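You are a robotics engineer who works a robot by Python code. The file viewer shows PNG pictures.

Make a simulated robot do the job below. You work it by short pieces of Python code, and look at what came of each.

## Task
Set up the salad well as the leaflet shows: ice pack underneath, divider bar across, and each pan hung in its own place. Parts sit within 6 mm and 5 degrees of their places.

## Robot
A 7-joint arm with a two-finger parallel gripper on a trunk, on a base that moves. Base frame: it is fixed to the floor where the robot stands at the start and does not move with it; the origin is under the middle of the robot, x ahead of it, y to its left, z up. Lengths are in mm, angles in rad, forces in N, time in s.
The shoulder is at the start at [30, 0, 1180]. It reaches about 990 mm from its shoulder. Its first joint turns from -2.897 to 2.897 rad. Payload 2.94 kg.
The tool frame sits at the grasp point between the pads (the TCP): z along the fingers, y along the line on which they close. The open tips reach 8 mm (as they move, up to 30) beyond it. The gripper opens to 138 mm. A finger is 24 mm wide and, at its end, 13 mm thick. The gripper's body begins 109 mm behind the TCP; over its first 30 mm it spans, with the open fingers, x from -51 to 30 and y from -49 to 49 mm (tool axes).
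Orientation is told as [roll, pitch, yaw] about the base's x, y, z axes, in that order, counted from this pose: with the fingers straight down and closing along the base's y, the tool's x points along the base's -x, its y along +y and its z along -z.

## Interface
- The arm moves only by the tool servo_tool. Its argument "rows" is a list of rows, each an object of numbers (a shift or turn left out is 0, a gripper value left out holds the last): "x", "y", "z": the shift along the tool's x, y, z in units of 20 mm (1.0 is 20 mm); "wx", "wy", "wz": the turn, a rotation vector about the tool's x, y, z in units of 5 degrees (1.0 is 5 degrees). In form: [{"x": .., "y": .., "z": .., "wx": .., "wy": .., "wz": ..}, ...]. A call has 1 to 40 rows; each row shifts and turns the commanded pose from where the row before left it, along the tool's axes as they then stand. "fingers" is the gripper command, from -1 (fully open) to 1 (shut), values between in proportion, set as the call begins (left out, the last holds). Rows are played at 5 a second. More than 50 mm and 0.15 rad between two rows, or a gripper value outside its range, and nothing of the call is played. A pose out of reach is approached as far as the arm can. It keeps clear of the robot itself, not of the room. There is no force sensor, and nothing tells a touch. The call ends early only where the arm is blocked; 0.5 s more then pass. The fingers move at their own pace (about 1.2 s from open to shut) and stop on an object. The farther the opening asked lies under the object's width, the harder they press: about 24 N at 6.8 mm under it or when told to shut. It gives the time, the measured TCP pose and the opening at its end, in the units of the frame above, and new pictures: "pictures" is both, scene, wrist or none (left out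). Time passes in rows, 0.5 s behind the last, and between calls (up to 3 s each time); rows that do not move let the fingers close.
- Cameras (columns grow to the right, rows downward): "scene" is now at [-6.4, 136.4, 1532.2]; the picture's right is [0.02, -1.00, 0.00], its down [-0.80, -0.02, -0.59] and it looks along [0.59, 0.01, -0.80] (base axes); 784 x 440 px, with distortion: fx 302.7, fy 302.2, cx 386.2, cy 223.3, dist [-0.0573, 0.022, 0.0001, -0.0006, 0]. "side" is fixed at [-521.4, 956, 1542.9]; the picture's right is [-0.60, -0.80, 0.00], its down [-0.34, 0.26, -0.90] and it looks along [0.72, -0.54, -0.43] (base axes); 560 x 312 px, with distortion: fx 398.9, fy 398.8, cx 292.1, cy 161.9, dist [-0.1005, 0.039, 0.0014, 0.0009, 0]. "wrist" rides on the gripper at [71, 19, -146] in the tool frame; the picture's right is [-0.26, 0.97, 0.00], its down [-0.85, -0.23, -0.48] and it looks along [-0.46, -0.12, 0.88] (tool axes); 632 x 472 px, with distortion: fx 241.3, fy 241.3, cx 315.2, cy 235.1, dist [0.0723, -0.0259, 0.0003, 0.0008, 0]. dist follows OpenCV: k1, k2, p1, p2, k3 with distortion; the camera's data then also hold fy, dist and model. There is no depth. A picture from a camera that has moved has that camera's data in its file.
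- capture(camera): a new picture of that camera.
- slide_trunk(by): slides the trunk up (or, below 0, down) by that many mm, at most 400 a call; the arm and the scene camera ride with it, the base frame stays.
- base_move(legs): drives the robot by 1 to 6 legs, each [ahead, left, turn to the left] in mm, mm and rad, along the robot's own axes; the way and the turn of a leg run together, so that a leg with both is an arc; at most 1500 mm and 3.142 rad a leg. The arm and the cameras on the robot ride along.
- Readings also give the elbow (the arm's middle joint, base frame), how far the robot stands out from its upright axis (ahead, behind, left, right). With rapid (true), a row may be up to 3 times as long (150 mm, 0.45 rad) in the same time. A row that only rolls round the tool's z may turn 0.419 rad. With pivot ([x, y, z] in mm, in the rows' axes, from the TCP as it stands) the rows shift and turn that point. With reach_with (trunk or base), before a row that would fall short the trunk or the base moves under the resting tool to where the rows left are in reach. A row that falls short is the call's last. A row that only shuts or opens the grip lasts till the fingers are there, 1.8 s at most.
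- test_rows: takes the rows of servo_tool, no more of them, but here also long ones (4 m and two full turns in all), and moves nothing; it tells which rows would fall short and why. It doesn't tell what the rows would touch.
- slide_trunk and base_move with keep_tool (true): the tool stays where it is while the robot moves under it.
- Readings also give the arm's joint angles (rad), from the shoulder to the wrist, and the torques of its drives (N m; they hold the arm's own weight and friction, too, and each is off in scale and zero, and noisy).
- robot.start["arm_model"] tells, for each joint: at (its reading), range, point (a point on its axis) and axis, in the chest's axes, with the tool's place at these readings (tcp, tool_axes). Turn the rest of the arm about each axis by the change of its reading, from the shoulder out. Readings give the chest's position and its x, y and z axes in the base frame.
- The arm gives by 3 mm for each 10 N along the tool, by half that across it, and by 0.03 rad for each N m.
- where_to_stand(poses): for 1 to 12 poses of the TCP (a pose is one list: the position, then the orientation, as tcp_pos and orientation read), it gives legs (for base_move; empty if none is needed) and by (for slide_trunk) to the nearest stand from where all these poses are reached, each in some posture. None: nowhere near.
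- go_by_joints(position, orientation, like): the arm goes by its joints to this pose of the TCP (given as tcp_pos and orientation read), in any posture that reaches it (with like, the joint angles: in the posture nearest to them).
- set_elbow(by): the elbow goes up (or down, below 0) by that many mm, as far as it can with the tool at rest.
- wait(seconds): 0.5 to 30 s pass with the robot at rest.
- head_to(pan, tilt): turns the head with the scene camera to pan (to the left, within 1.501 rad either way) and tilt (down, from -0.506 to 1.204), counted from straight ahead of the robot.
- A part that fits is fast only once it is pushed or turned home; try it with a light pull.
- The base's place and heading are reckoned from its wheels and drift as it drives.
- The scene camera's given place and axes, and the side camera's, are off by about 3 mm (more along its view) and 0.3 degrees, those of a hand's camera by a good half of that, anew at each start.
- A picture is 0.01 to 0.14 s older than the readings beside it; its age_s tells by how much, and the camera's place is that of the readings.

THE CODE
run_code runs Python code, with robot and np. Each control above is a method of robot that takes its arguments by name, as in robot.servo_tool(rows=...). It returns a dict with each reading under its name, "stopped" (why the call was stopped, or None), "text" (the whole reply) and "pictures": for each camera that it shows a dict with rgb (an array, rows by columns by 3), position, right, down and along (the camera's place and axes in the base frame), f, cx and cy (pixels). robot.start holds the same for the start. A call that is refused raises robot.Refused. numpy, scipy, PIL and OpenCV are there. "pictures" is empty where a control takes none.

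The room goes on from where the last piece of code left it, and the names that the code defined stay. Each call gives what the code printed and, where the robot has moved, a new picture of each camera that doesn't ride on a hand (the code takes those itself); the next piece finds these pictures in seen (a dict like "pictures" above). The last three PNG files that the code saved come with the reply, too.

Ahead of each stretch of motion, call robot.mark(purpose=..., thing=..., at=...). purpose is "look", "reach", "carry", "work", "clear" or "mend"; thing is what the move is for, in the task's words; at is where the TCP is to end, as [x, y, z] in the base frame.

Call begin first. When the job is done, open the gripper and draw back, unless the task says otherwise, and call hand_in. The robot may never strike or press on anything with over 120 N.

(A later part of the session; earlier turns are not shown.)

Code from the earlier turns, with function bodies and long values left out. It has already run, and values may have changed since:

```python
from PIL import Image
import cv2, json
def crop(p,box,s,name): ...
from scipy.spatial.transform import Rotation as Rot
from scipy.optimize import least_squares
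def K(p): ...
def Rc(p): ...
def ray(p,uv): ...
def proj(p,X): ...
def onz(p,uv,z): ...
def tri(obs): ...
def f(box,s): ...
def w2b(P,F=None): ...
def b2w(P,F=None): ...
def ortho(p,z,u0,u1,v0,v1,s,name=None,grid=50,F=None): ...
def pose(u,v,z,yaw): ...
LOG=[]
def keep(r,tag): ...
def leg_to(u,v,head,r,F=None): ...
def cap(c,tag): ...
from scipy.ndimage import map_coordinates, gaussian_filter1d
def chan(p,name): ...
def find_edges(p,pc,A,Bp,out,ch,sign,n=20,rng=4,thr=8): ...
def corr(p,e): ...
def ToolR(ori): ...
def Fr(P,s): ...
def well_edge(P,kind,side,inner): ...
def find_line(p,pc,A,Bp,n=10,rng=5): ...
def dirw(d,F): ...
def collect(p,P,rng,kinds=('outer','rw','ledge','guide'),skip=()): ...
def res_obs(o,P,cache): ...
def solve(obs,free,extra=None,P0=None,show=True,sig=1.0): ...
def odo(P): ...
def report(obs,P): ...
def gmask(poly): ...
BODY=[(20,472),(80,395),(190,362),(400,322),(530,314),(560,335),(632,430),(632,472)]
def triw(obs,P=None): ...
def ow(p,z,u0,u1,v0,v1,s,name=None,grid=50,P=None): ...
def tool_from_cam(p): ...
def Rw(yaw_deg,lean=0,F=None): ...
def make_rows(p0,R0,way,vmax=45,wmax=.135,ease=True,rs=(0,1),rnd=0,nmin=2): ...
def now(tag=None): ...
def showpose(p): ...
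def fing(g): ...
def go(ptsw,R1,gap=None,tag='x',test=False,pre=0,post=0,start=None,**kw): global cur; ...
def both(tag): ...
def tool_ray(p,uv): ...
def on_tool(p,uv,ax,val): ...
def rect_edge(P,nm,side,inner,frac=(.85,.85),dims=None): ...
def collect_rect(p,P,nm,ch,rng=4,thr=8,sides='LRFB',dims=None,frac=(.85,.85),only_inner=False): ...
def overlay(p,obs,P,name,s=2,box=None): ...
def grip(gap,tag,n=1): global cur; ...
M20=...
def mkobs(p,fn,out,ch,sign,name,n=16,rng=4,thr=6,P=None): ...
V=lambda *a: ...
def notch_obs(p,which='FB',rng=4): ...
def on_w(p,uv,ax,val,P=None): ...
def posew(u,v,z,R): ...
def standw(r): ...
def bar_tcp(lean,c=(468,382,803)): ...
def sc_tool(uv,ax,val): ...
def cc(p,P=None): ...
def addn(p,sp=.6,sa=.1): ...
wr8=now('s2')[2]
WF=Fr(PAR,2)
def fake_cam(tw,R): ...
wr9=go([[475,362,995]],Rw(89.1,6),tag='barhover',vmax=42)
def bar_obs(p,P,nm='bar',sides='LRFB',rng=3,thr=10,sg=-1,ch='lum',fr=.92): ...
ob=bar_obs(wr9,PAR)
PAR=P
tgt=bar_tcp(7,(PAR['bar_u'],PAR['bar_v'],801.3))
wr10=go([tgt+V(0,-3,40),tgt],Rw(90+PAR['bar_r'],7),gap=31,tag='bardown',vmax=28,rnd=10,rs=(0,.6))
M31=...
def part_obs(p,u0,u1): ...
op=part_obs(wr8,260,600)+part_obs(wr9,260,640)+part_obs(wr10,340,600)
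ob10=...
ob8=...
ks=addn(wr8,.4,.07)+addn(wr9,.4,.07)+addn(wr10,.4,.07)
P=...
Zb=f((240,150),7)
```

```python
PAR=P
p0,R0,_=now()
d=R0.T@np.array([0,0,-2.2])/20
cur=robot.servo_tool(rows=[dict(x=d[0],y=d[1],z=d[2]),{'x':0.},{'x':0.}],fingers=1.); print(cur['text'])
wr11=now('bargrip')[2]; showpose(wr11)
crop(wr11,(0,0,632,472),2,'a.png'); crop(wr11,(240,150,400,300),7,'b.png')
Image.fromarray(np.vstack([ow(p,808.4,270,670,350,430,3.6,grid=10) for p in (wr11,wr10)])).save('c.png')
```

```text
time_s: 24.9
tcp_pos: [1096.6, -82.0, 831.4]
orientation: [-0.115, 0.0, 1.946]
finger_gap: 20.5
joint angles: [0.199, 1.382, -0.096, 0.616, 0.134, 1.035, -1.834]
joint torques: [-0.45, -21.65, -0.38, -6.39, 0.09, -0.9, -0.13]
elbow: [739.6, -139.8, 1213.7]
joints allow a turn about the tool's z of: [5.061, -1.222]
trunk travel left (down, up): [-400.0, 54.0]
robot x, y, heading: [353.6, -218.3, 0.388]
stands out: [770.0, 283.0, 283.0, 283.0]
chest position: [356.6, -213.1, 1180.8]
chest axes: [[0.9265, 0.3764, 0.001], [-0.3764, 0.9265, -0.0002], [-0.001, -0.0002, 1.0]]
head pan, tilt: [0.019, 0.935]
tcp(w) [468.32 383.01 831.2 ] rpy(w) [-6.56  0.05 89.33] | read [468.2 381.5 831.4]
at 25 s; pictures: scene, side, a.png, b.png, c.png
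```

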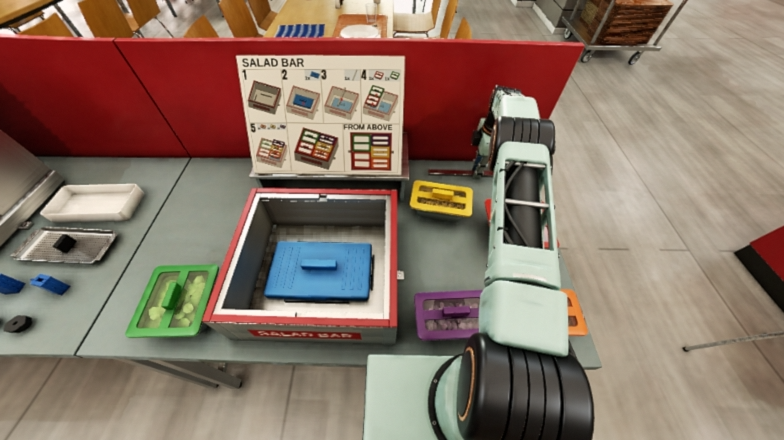

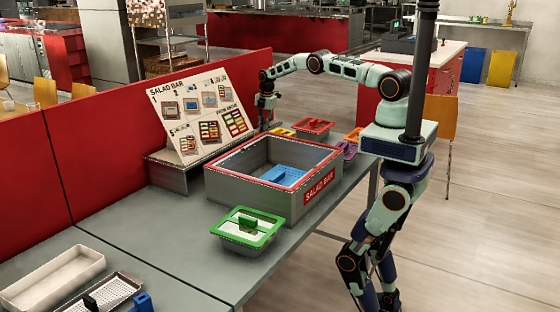

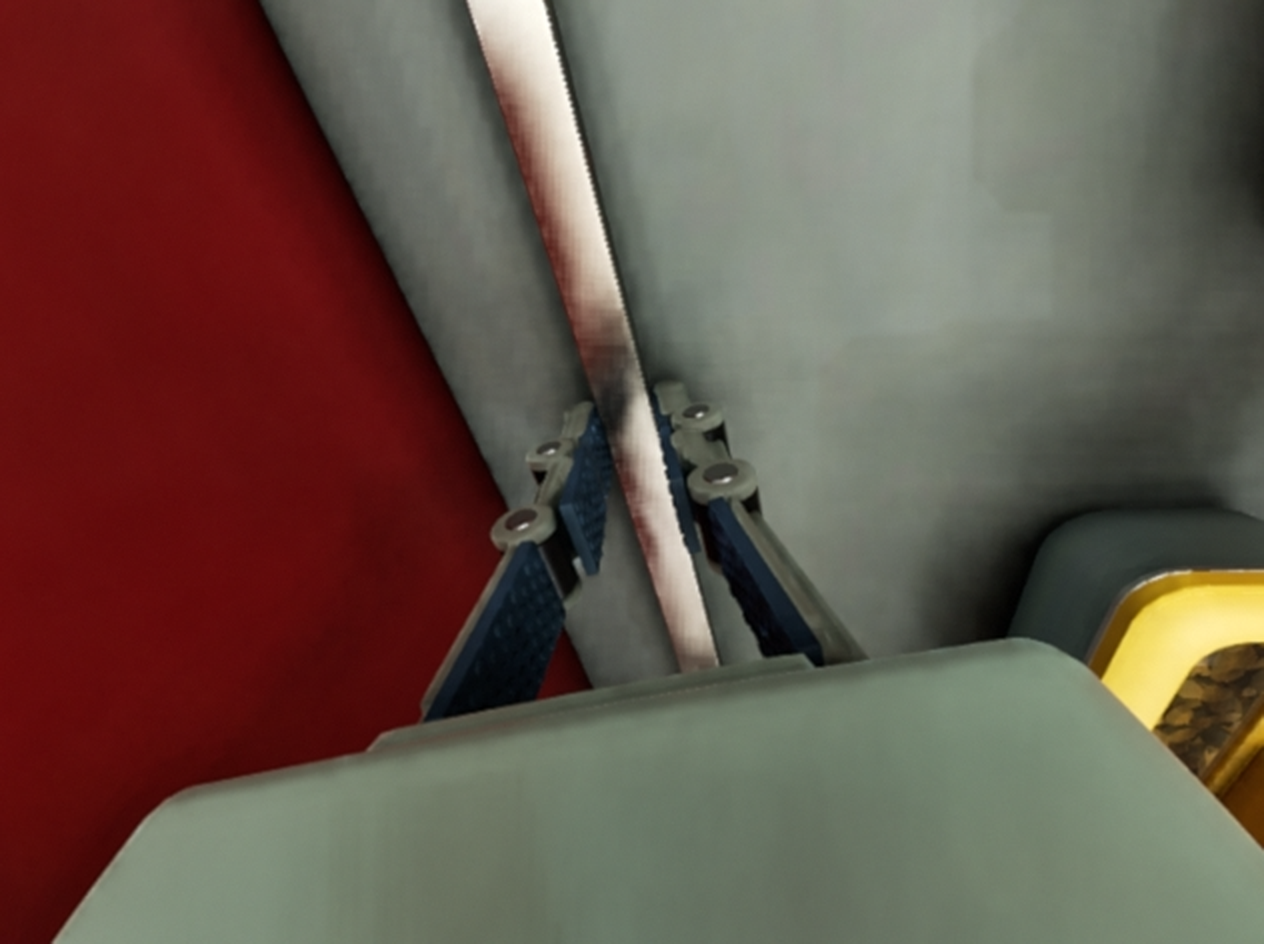

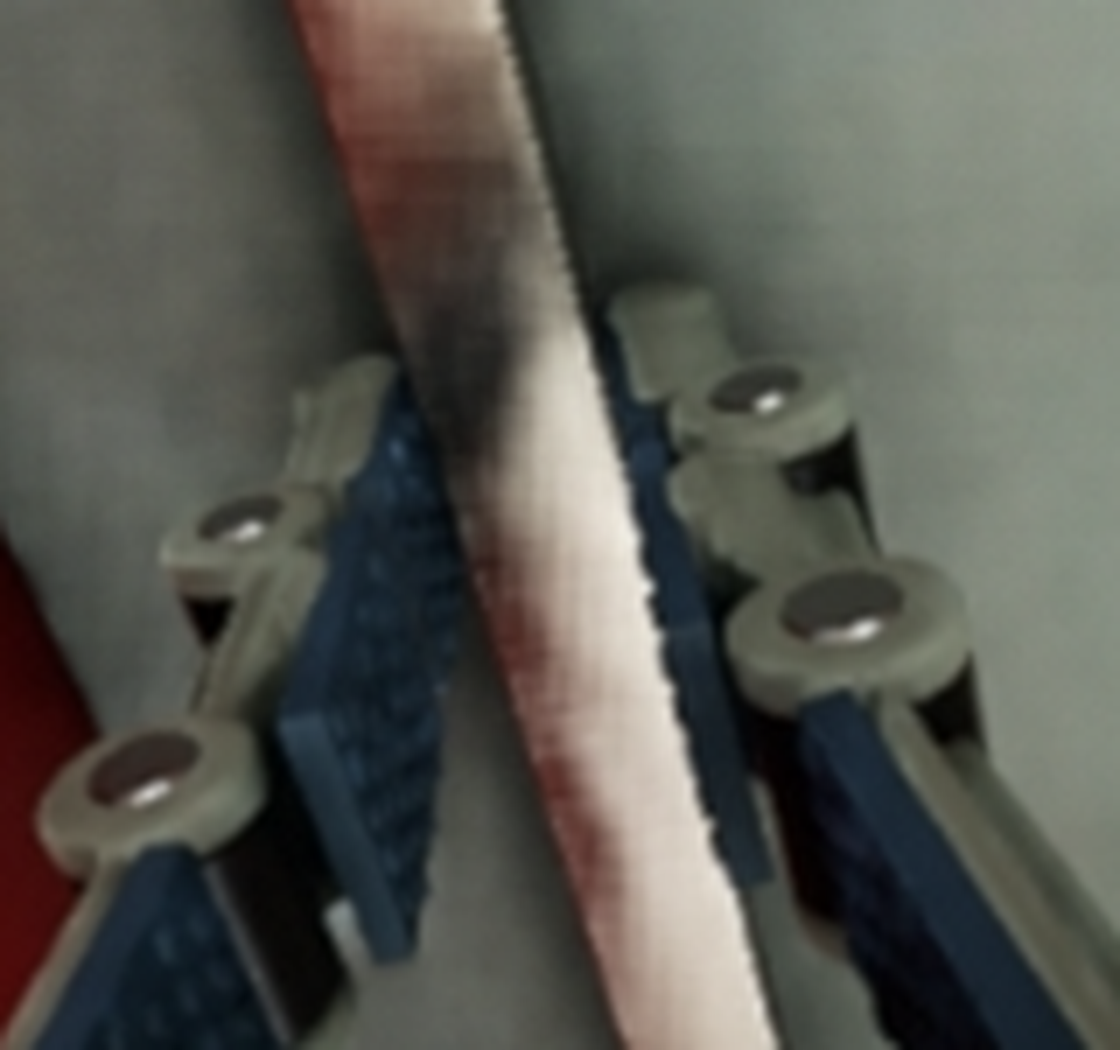

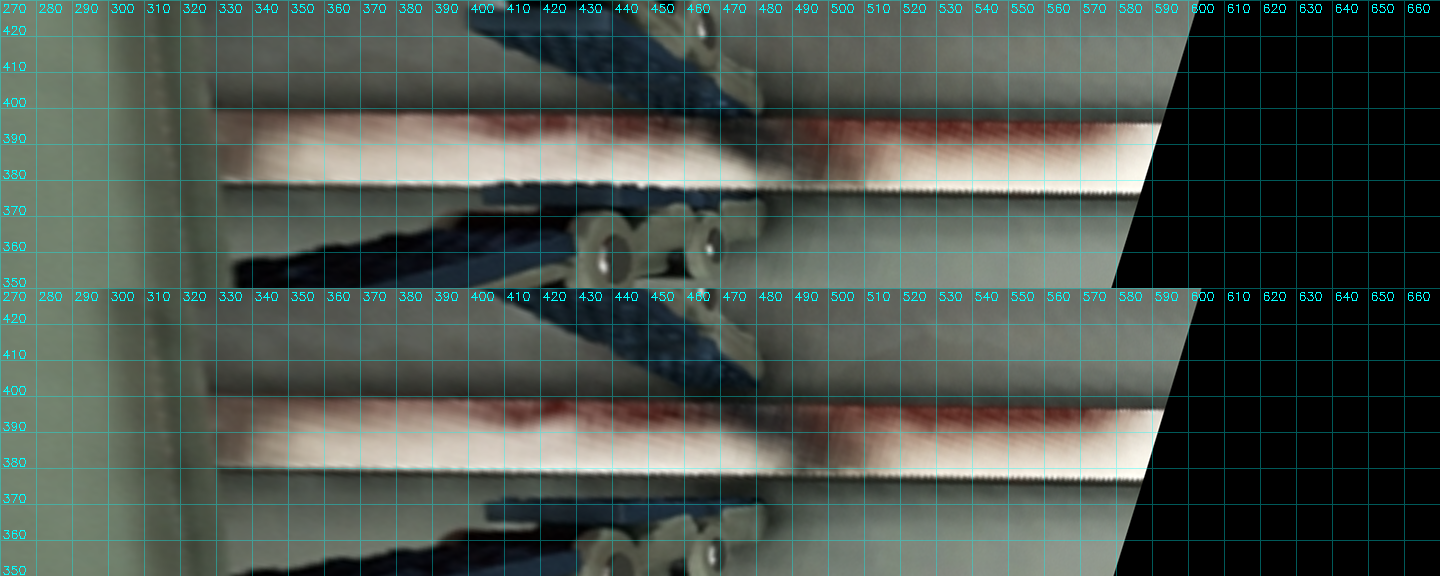

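```python
def Rrpy(r,p_,y,F=None):
    F=F or WF; return Rot.from_euler('z',F['th']).as_matrix()@ToolR(np.radians([r,p_,y]))
wr11['mask']=M20
for i,p in enumerate(LOG): p['id']=i
o=bar_obs(wr11,PAR,sides='F',thr=15)+mkobs(wr11,lambda P:rect_edge(P,'bar','B',True,(.92,.55),'bar')[:2],[0,1,0],'red',-1,'barB',30,3,4)
P=solve(o,['bar_v','bar_r']); report(o,P)
t,T=tool_from_cam(wr11)
Rb=Rot.from_euler('z',WF['th']-np.pi/2+np.radians(P['bar_r'])).as_matrix()   # bar axes in base: x along bar
BAR_t=(w2b([P['bar_u'],P['bar_v'],P['bar_z']])-t)@T; BAR_R=T.T@Rb
print(BAR_t,BAR_R.round(4))
def bar_pose(u,v,ztop,r=0):
    Rb=Rot.from_euler('z',WF['th']+np.pi+np.radians(r)).as_matrix()
    T=Rb@BAR_R.T; return b2w(w2b([u,v,ztop])-T@BAR_t),T
ZL=PAR['zr']-PAR['dl']
tb,Tb=bar_pose(0,0,ZL+10+12); print(tb,np.degrees(Rot.from_matrix(Rot.from_euler('z',-WF['th']).as_matrix()@Tb@np.diag([-1.,1,-1])).as_euler('xyz')))
way=[[468,378,900],[440,220,1005],[190,20,1010],[10,0,1003],tb]
go(way,Tb,test=True,rnd=28,rs=(.22,.85),vmax=38)
```

```text
bar_v=387.62(0.15) bar_r=-0.72(0.10) cost 0.4544594766465847

 wrist bargrip: barF[15] 0.04/0.16 barB[20] 0.01/0.21 
[ 0.76158577 -1.9856515  23.12687727] [[ 1.      0.0008  0.0009]
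 [ 0.0009 -0.9934 -0.1143]
 [ 0.0008  0.1143 -0.9934]]
[ -4.61623926   0.77777947 977.56559923] [-6.56222214  0.04985298  0.04467783]
23 every row is in reach
[[468.0, 382.0, 846.0], [468.0, 377.0, 875.0], [465.0, 361.0, 907.0], [460.0, 333.0, 930.0], [455.0, 303.0, 950.0], [449.0, 273.0, 970.0], [442.0, 243.0, 989.0], [426.0, 213.0, 1002.0], [400.0, 188.0, 1006.0], [371.0, 165.0, 1006.0], [343.0, 142.0, 1007.0], [314.0, 119.0, 1008.0], [286.0, 97.0, 1008.0], [257.0, 74.0, 1009.0], [229.0, 51.0, 1009.0], [198.0, 31.0, 1009.0], [164.0, 19.0, 1009.0], [128.0, 13.0, 1008.0], [92.0, 9.0, 1006.0], [55.0, 5.0, 1004.0], [20.0, 2.0, 996.0], [2.0, 1.0, 984.0], [-5.0, 1.0, 978.0]]
at 25 s; pictures: scene, side
```

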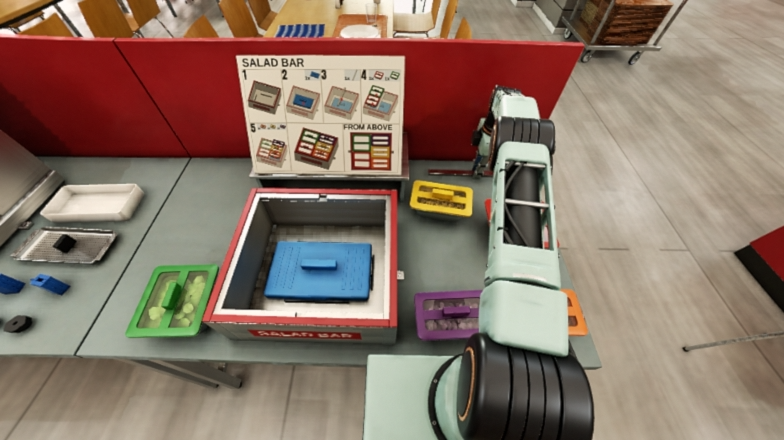

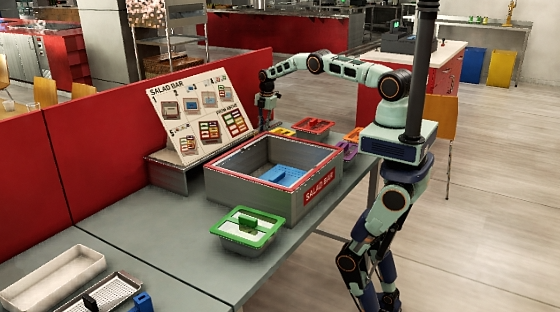

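```python
robot.mark(purpose='carry',thing='divider bar',at=w2b(bar_pose(0,0,ZL)[0]).round(1).tolist())
wr12=go([[468,377,900]],T,tag='barlift',vmax=28)
sc12,sd12=both('barlift')
crop(wr12,(0,0,632,472),2,'a.png'); crop(wr12,(240,150,400,300),7,'b.png'); crop(sc12,(400,120,560,220),8,'c.png')
```

```text
rows 5 stopped None t 26.3 gap 20.5 q [0.182, 1.225, -0.127, 0.742, 0.164, 1.068, -1.85] tau [0.01, -25.31, -1.15, -8.85, -0.04, -0.16, -0.05] elbow [ 378.   21. 1268.] trunk [-400.0, 54.0] base [353.7, -218.3, 0.388]
tcp(w) [467.62 376.98 897.  ] rpy(w) [-6.65 -0.07 89.36] | read [467.  377.7 895.6]
at 26 s; pictures: scene, side, a.png, b.png, c.png
```

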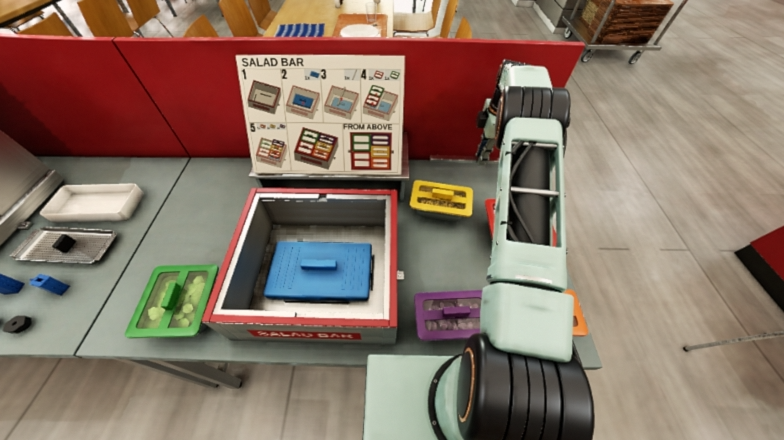

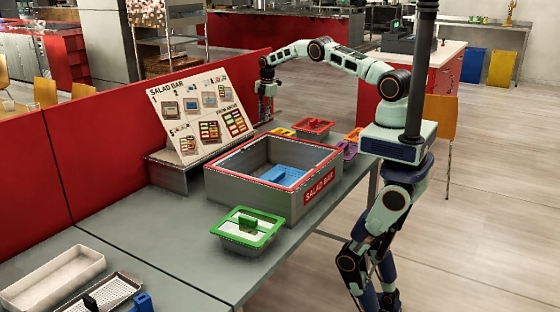

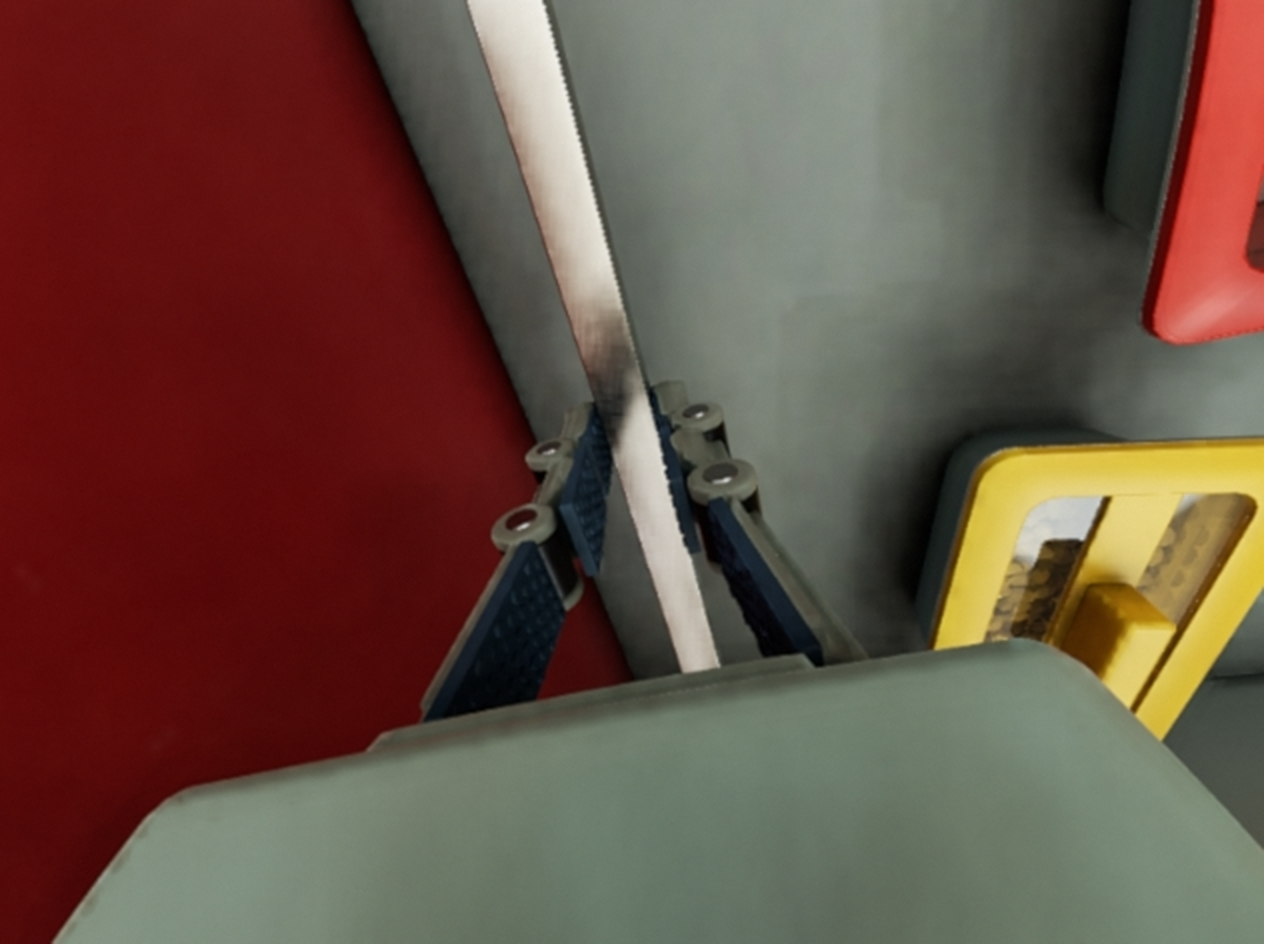

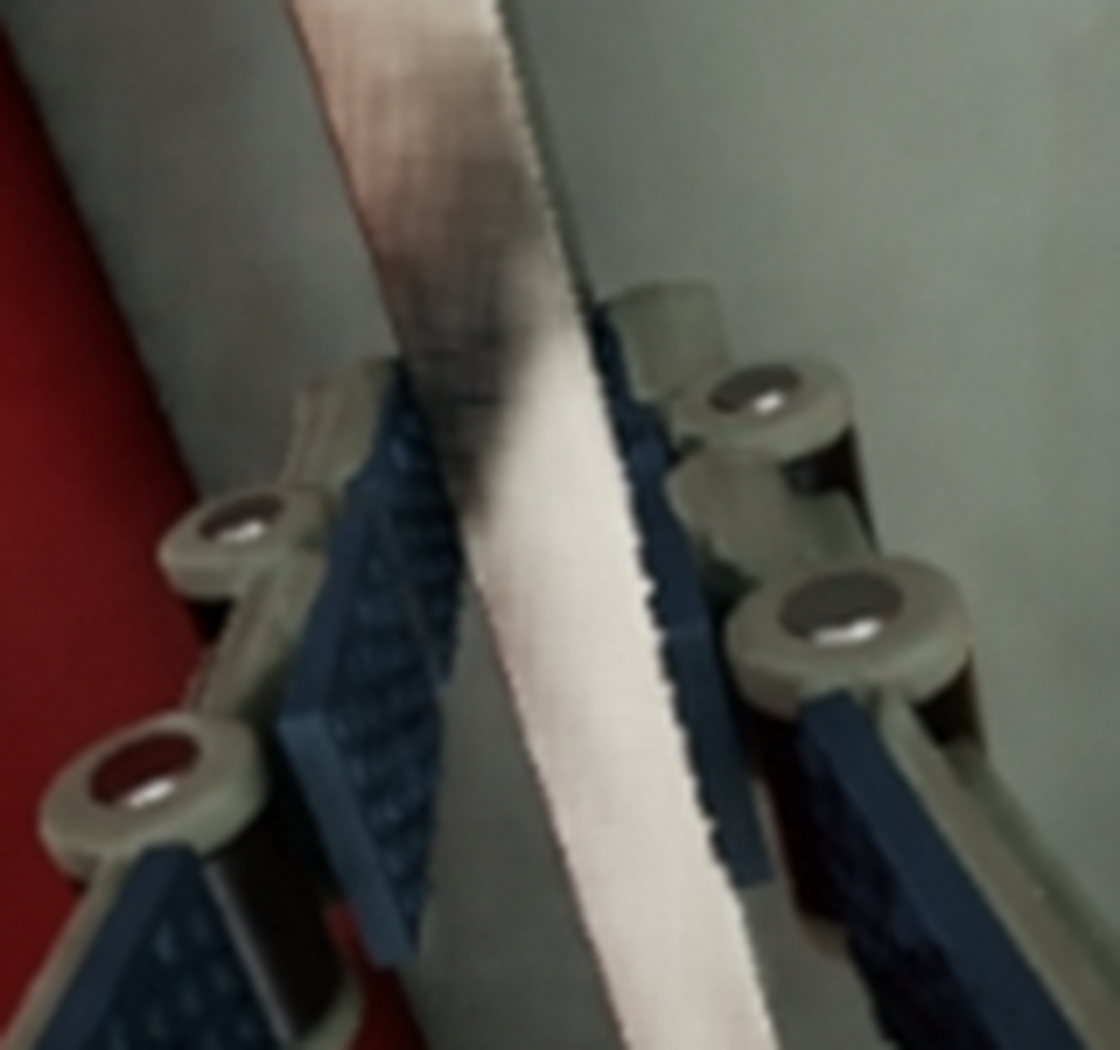

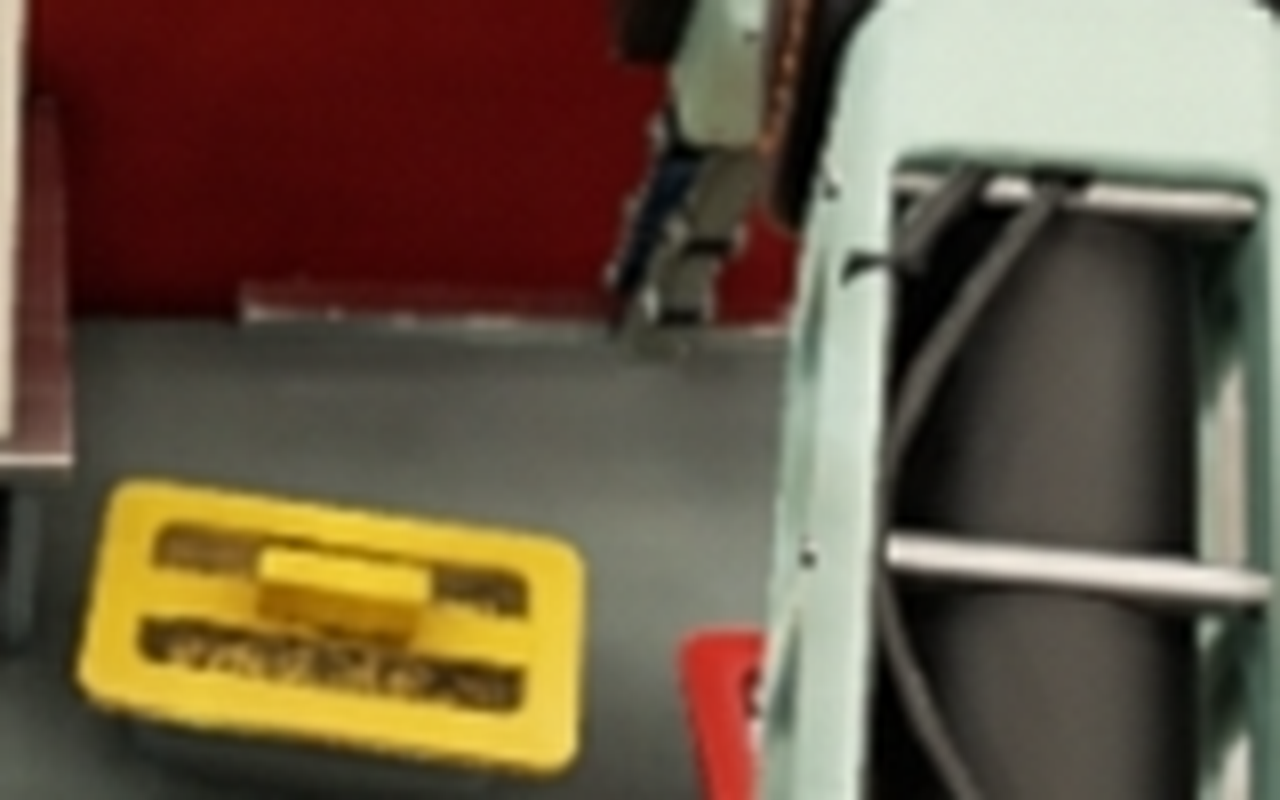

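```python
way=[[462,345,955],[440,220,1005],[190,20,1010],[10,0,1003],tb]
wr13=go(way,Tb,tag='barover',rnd=25,rs=(.15,.85),vmax=36)
wr13['mask']=M20
sc13,sd13=both('barover')
crop(wr13,(0,0,632,472),2,'a.png'); crop(sc13,(190,130,430,350),5,'b.png'); crop(sd13,(190,110,360,230),8,'c.png')
```

```text
rows 22 stopped None t 31.0 gap 20.5 q [-1.143, 0.555, -0.408, 1.855, 0.173, 0.859, 0.663] tau [0.19, -15.67, -2.22, -6.49, -0.14, 0.15, -0.11] elbow [ 121. -218. 1468.] trunk [-400.0, 54.0] base [353.7, -218.3, 0.388]
tcp(w) [ -5.32   3.9  976.93] rpy(w) [-6.43 -0.04 -0.16] | read [ -6.4   3.  977.7]
at 31 s; pictures: scene, side, a.png, b.png, c.png
```

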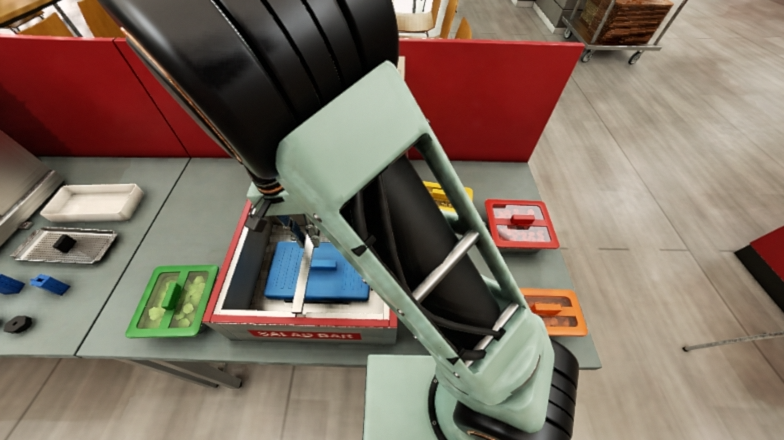

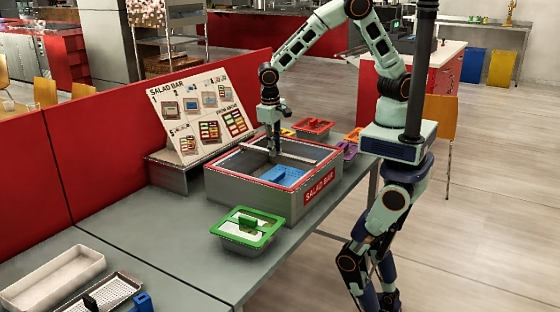

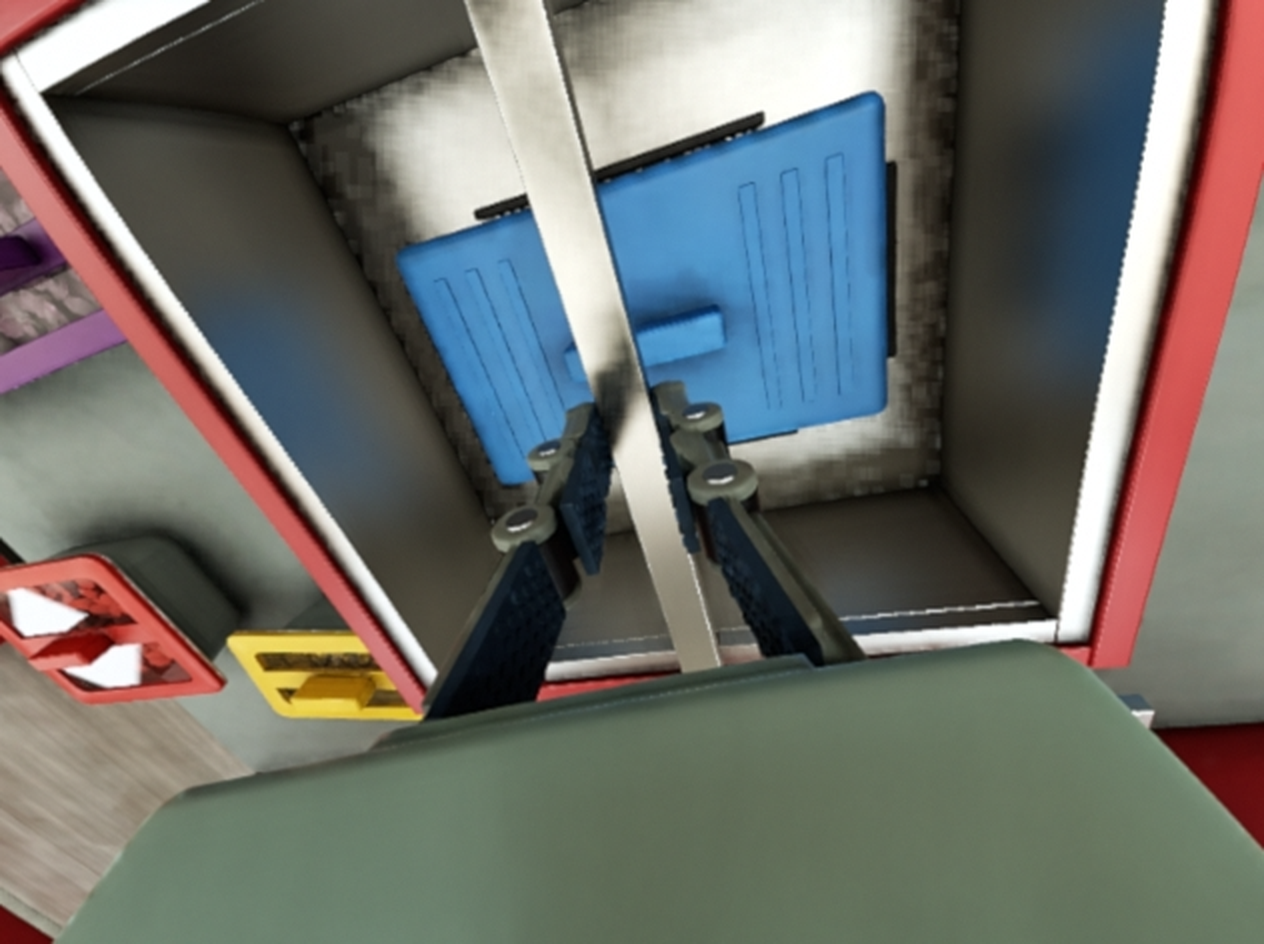

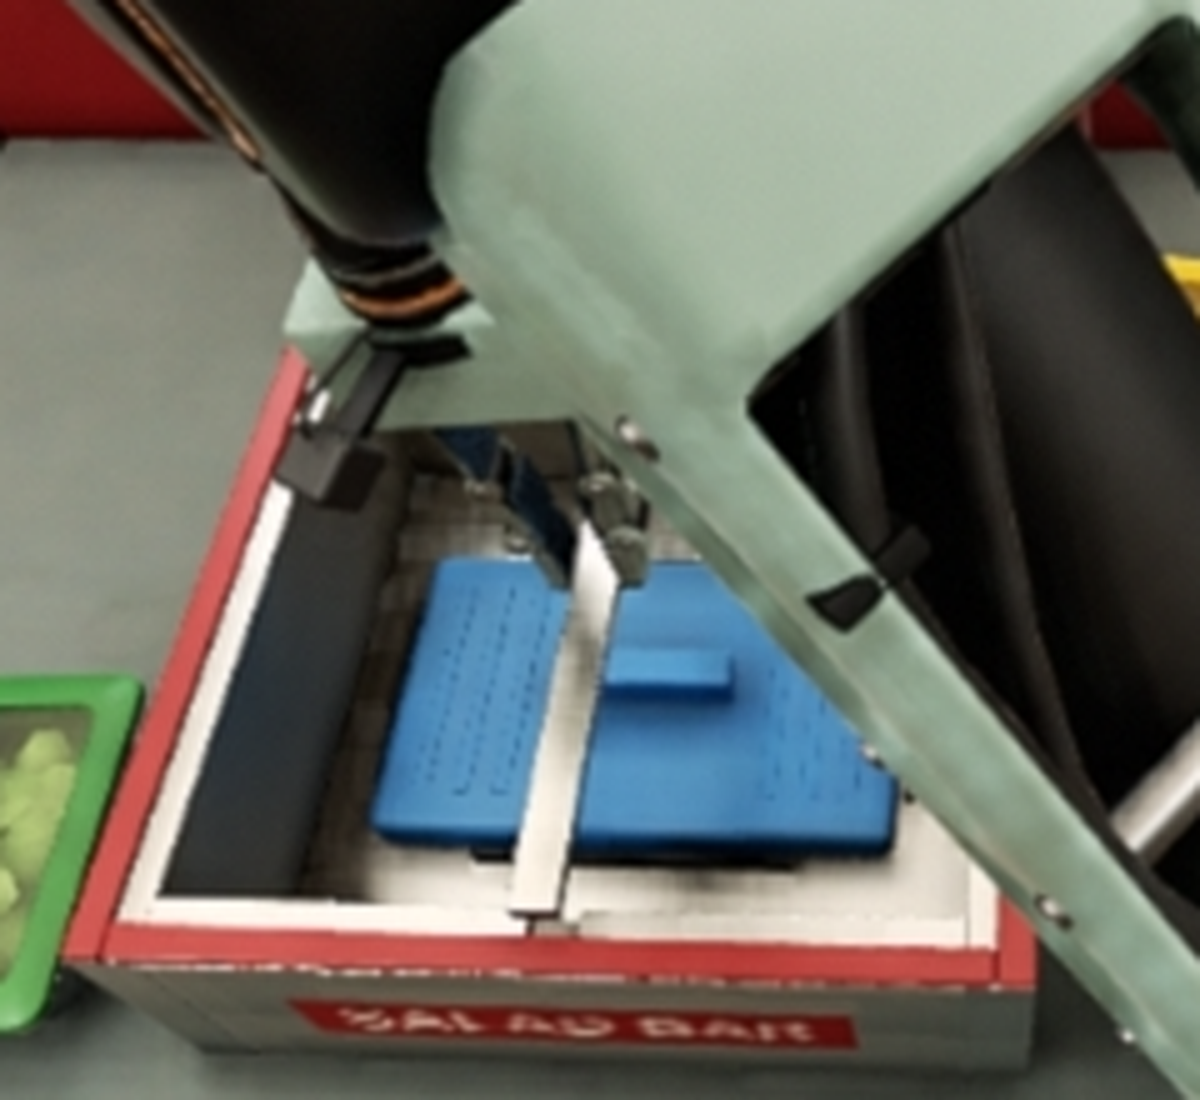

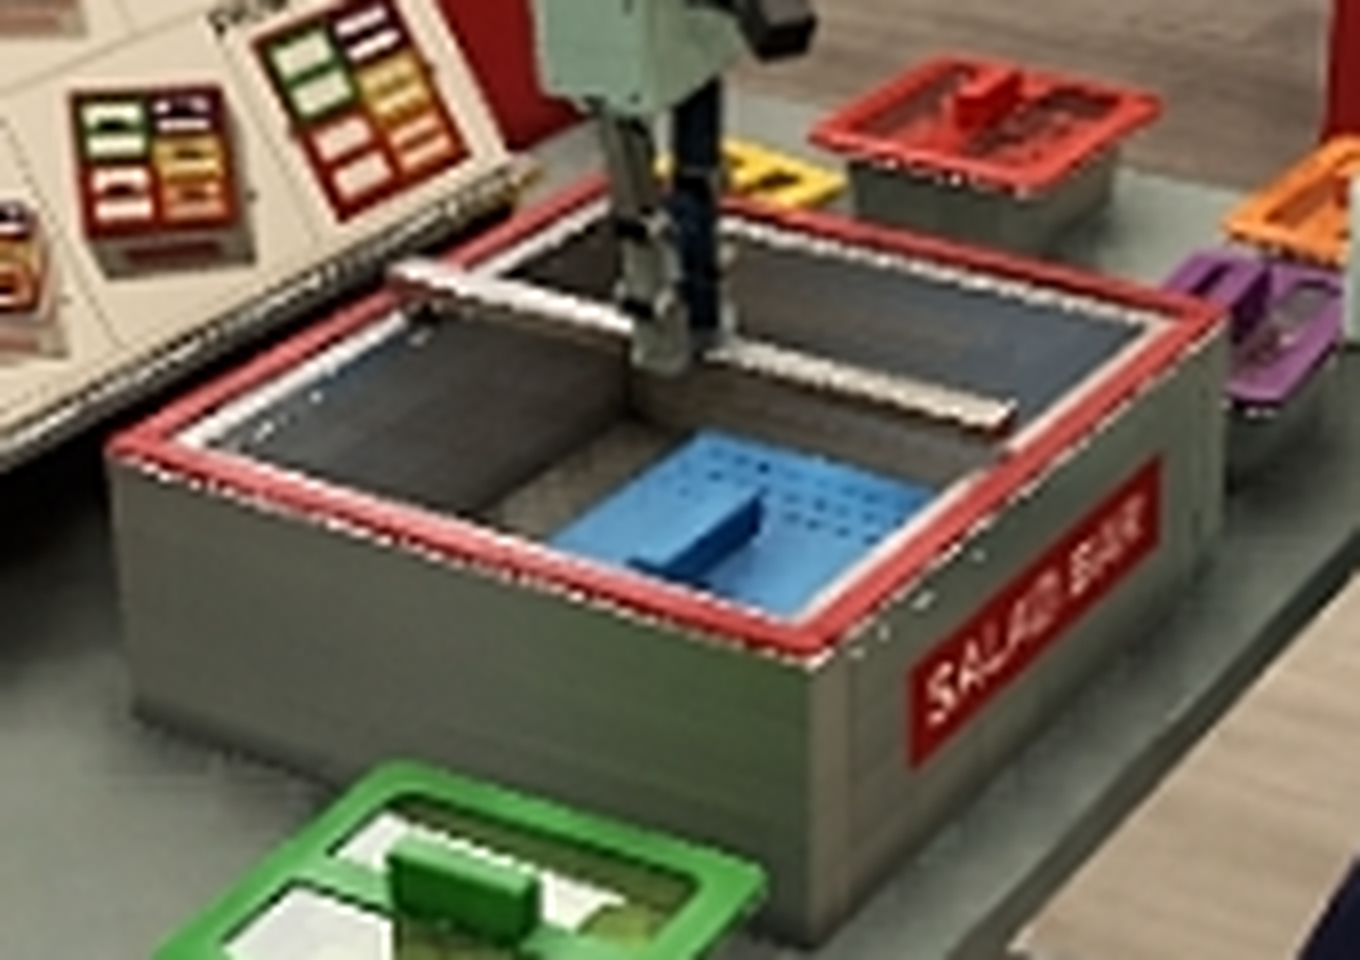

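```python
for i,p in enumerate(LOG): p['id']=i
def local_fit(p,kinds=('outer','ledge'),skip=(),extra_obs=None,show=True):
    """camera pose against the well from this picture alone; returns params"""
    ks=addn(p,3.,.25); P=dict(PAR)
    for rng in (6,3,2):
        o=collect(p,P,rng,kinds=kinds,skip=skip)+(extra_obs(P) if extra_obs else [])
        P=solve(o,ks,P0=P,show=(show and rng==2))
    if show: report(o,P)
    return P,o
def true_tool(p,P):
    """tool pose (base) that agrees with the locally fitted camera"""
    pc=cc(p,P); e=np.array([PAR[f'wrist{i}'] for i in range(6)]); pn=corr(p,e)
    t,T=tool_from_cam(p); D=Rc(pc).T@Rc(pn)
    return pc['position']+D@(t-pn['position']),D@T
def held_pose(t,T,Ot,OR):
    c=b2w(t+T@Ot); Rb=Rot.from_euler('z',-(WF['th']-np.pi/2)).as_matrix()@T@OR
    return c,Rb
def bar_check(p,P):
    t,T=true_tool(p,P); c,Rb=held_pose(t,T,BAR_t,BAR_R)
    print('by grip: centre',c.round(2),'ends',(c+163.3*Rb[:,0]).round(2),(c-163.3*Rb[:,0]).round(2),'roll',np.degrees(np.arcsin(Rb[2,1])).round(2))
    Q=dict(P); Q.update(barh_u=c[0],barh_v=c[1],barh_z=c[2],barh_r=np.degrees(np.arctan2(Rb[1,0],Rb[0,0])))
    o=bar_obs(p,Q,'barh',sides='FB',rng=2,thr=10)
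    for x in o: x['ch']='lum'
    Q=solve(o,['barh_u','barh_r'],P0=Q); report(o,Q); return Q,o
P13,o13=local_fit(wr13)
Q13,ob13=bar_check(wr13,P13)
overlay(wr13,o13+ob13,Q13,'a.png')
def draw_bar(p,Q,name,box,s):
    im=cv2.resize(p['rgb'],None,fx=s,fy=s,interpolation=cv2.INTER_CUBIC); pc=cc(p,Q);F=Fr(Q,p['stand'])
    R=Rot.from_euler('z',np.radians(Q['barh_r'])).as_matrix(); c=V(Q['barh_u'],Q['barh_v'],Q['barh_z'])
    for sx in (-1,1):
        for sy in (-1,1):
            for X,col in ((c+R@V(sx*163.3,sy*10,0),(0,255,0)),(V(sy*Q['nw'],sx*Q['bv'],ZL),(0,255,255))):
                a=proj(pc,w2b(X,F)); cv2.circle(im,tuple(np.round((a+.5)*s-.5).astype(int).tolist()),2,col,-1)
    Image.fromarray(im[box[1]*s:box[3]*s,box[0]*s:box[2]*s]).save(name)
draw_bar(sc13,Q13,'b.png',(270,285,330,335),16); draw_bar(sd13,Q13,'c.png',(230,132,330,178),14)
```

```text
n35_0=1.17(0.82) n35_1=-1.19(0.52) n35_2=-1.79(0.13) n35_3=-0.03(0.10) n35_4=-0.11(0.12) n35_5=0.10(0.08) cost 1.7188572014156336

 wrist barover: outerL[13] 0.08/0.04 outerR[14] -0.01/0.20 ledgeL[18] -0.08/0.20 ledgeR[24] -0.03/0.11 ledgeF[5] 0.05/0.24 ledgeB[11] 0.06/0.34 
by grip: centre [ -2.16   1.6  955.06] ends [  -3.14 -161.69  954.74] [ -1.18 164.9  955.39] roll -0.07
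barh_u=-2.31(0.20) barh_r=-90.15(0.14) cost 1.5093177735733914

 wrist barover: barhF[14] -0.16/0.28 barhB[19] -0.22/0.27
at 31 s; pictures: a.png, b.png, c.png
```

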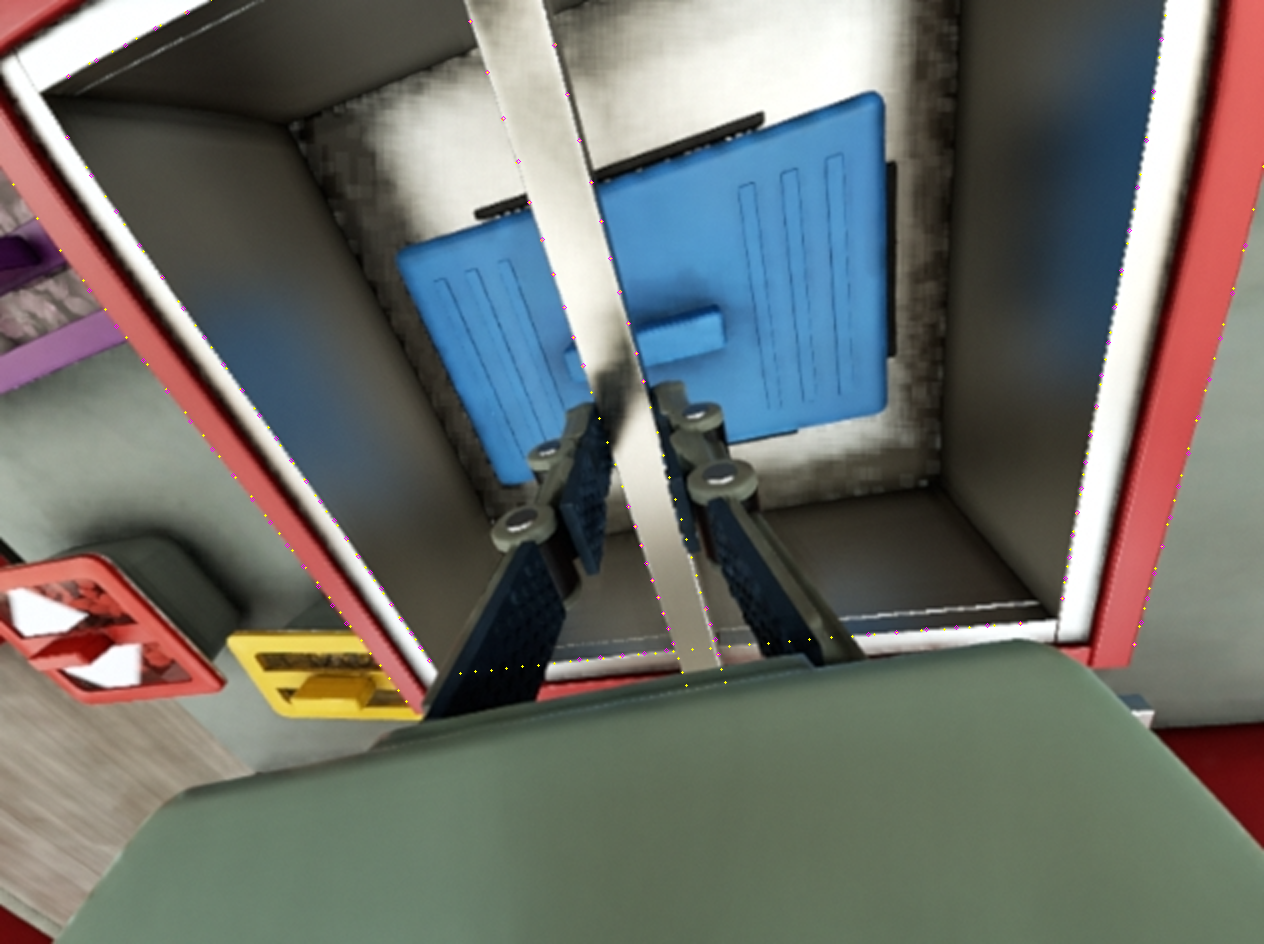

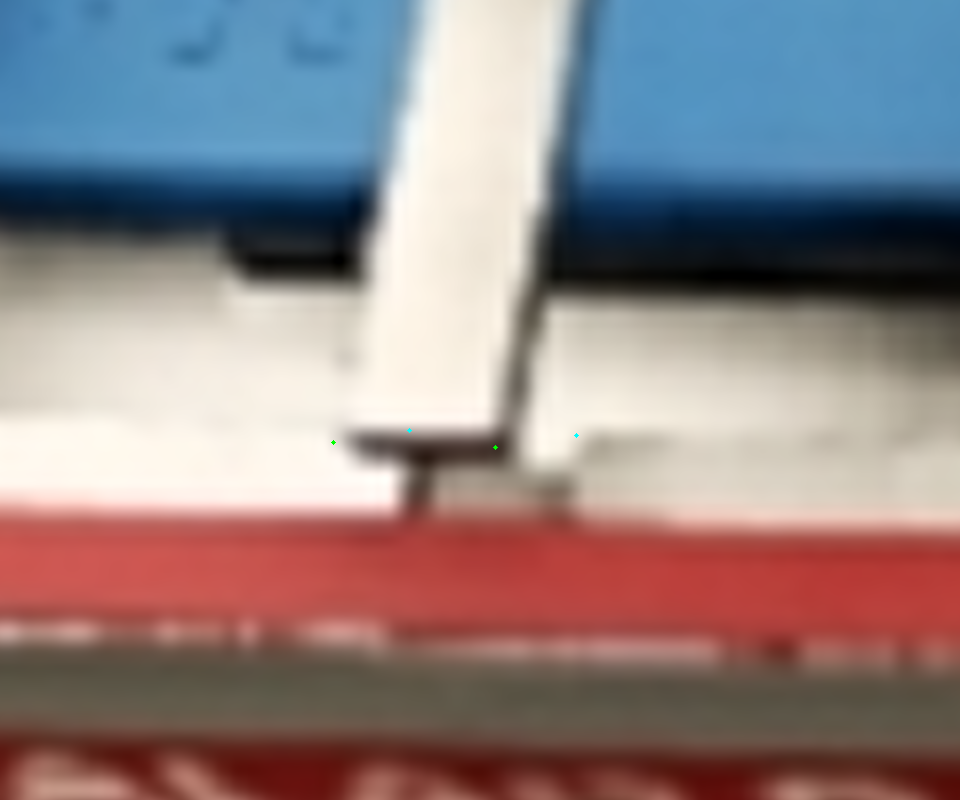

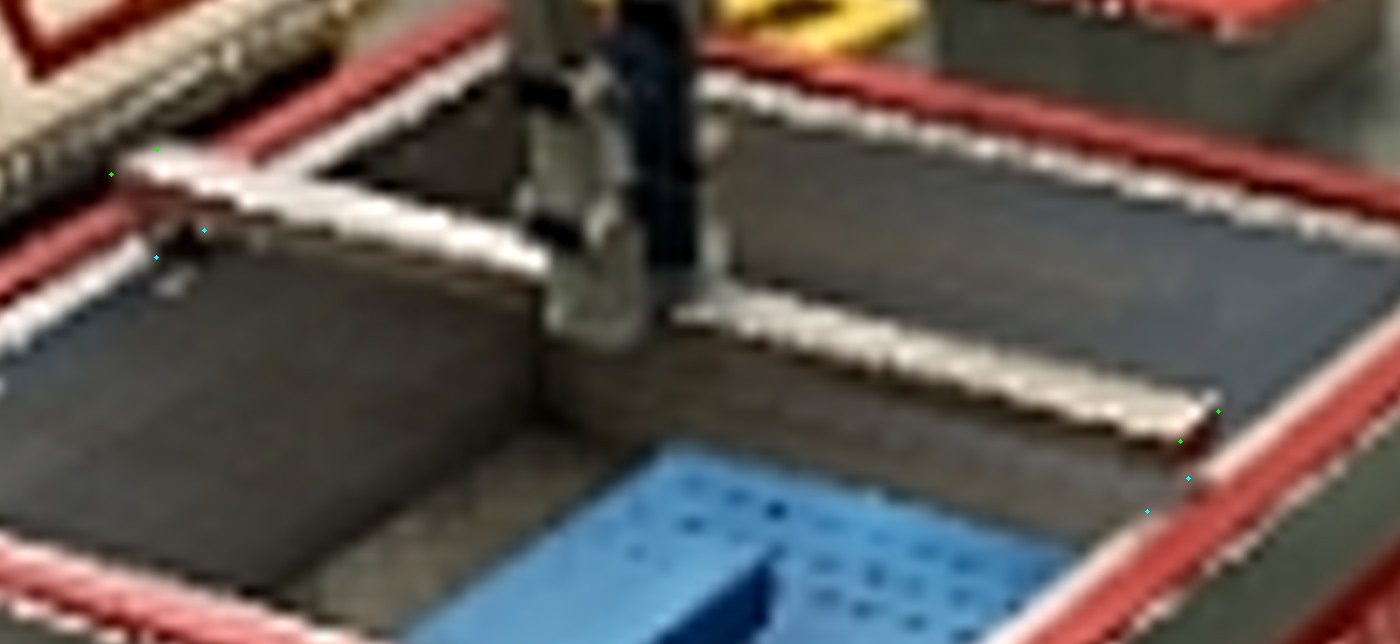

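```python
def bar_line(p,plot=False):
    t,T=tool_from_cam(p); pc=cc(p,{k:v for k,v in PAR.items() if not k.startswith('n') or k=='nw'})
    xs=np.r_[np.arange(-135,-70,3.),np.arange(25,118,3.)]; ys=np.arange(-14,14.01,.1)
    Xg,Yg=np.meshgrid(xs,ys,indexing='ij'); out=[]
    prof=0
    for dx in (-1,0,1):
        Pt=BAR_t+np.stack([Xg+dx,Yg,0*Xg],-1)@BAR_R.T
        uv=proj(pc,t+Pt@T.T); prof=prof+map_coordinates(chan(p,'lum'),[uv[...,1],uv[...,0]],order=3,mode='nearest')/3
    g=gaussian_filter1d(prof,3,axis=1,order=1)
    for sg in (-1,1):
        m=abs(ys-sg*10)<2; e=ys[m][np.argmax(-sg*g[:,m],1)]; w=np.max(-sg*g[:,m],1)>2
        if w.sum()<5: continue
        s=least_squares(lambda a:(a[0]+a[1]*xs[w]-e[w]),[sg*10,0],loss='cauchy',f_scale=.15).x
        print(p['tag'],sg,'y0 %.2f ang %.3f'%(s[0],np.degrees(s[1])),'far',np.median(e[w&(xs<0)]).round(2),'near',np.median(e[w&(xs>0)]).round(2),w.sum())
    return prof
pr=[bar_line(p) for p in (wr11,wr12,wr13)]
Image.fromarray(np.clip(np.hstack([np.repeat(a,12,0) for a in pr]),0,255).astype(np.uint8)).save('a.png')
# scene camera, locally fitted
ks=addn(sc13,1.5,.1)
m=np.zeros((440,784),np.uint8); cv2.fillPoly(m,[np.array([(100,0),(250,180),(243,232),(285,225),(320,235),(400,325),(784,440),(784,0)],np.int32)],1); sc13['mask']=m>0
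Ps=dict(Q13); Ps.update({k:0. for k in ks})
o=collect(sc13,Ps,2,kinds=('outer','rw','ledge')); Ps=solve(o,ks,P0=Ps); report(o,Ps)
Image.fromarray(np.hstack([ow(sc13,z,-40,40,-190,-110,8,grid=10,P=Ps) for z in (955,ZL)])).save('b.png')
```

```text
bargrip -1 y0 -9.99 ang 0.061 far -10.1 near -9.9 53
bargrip 1 y0 9.26 ang -0.047 far 9.4 near 9.1 29
barlift -1 y0 -9.91 ang 0.139 far -10.2 near -9.7 53
barlift 1 y0 9.21 ang -0.014 far 9.25 near 9.2 51
barover -1 y0 -10.18 ang 0.325 far -10.8 near -9.8 53
barover 1 y0 9.77 ang 0.155 far 9.5 near 9.9 46
n36_0=-0.06(1.14) n36_1=0.07(0.98) n36_2=-0.09(1.35) n36_3=-0.00(0.08) n36_4=-0.01(0.08) n36_5=-0.00(0.09) cost 0.6256802683290095

 scene barover: outerL[22] 0.10/0.15 outerF[24] 0.07/0.07 rwL[17] -0.02/0.06 rwF[24] -0.09/0.16 ledgeL[15] 0.01/0.07
at 31 s; pictures: a.png, b.png
```

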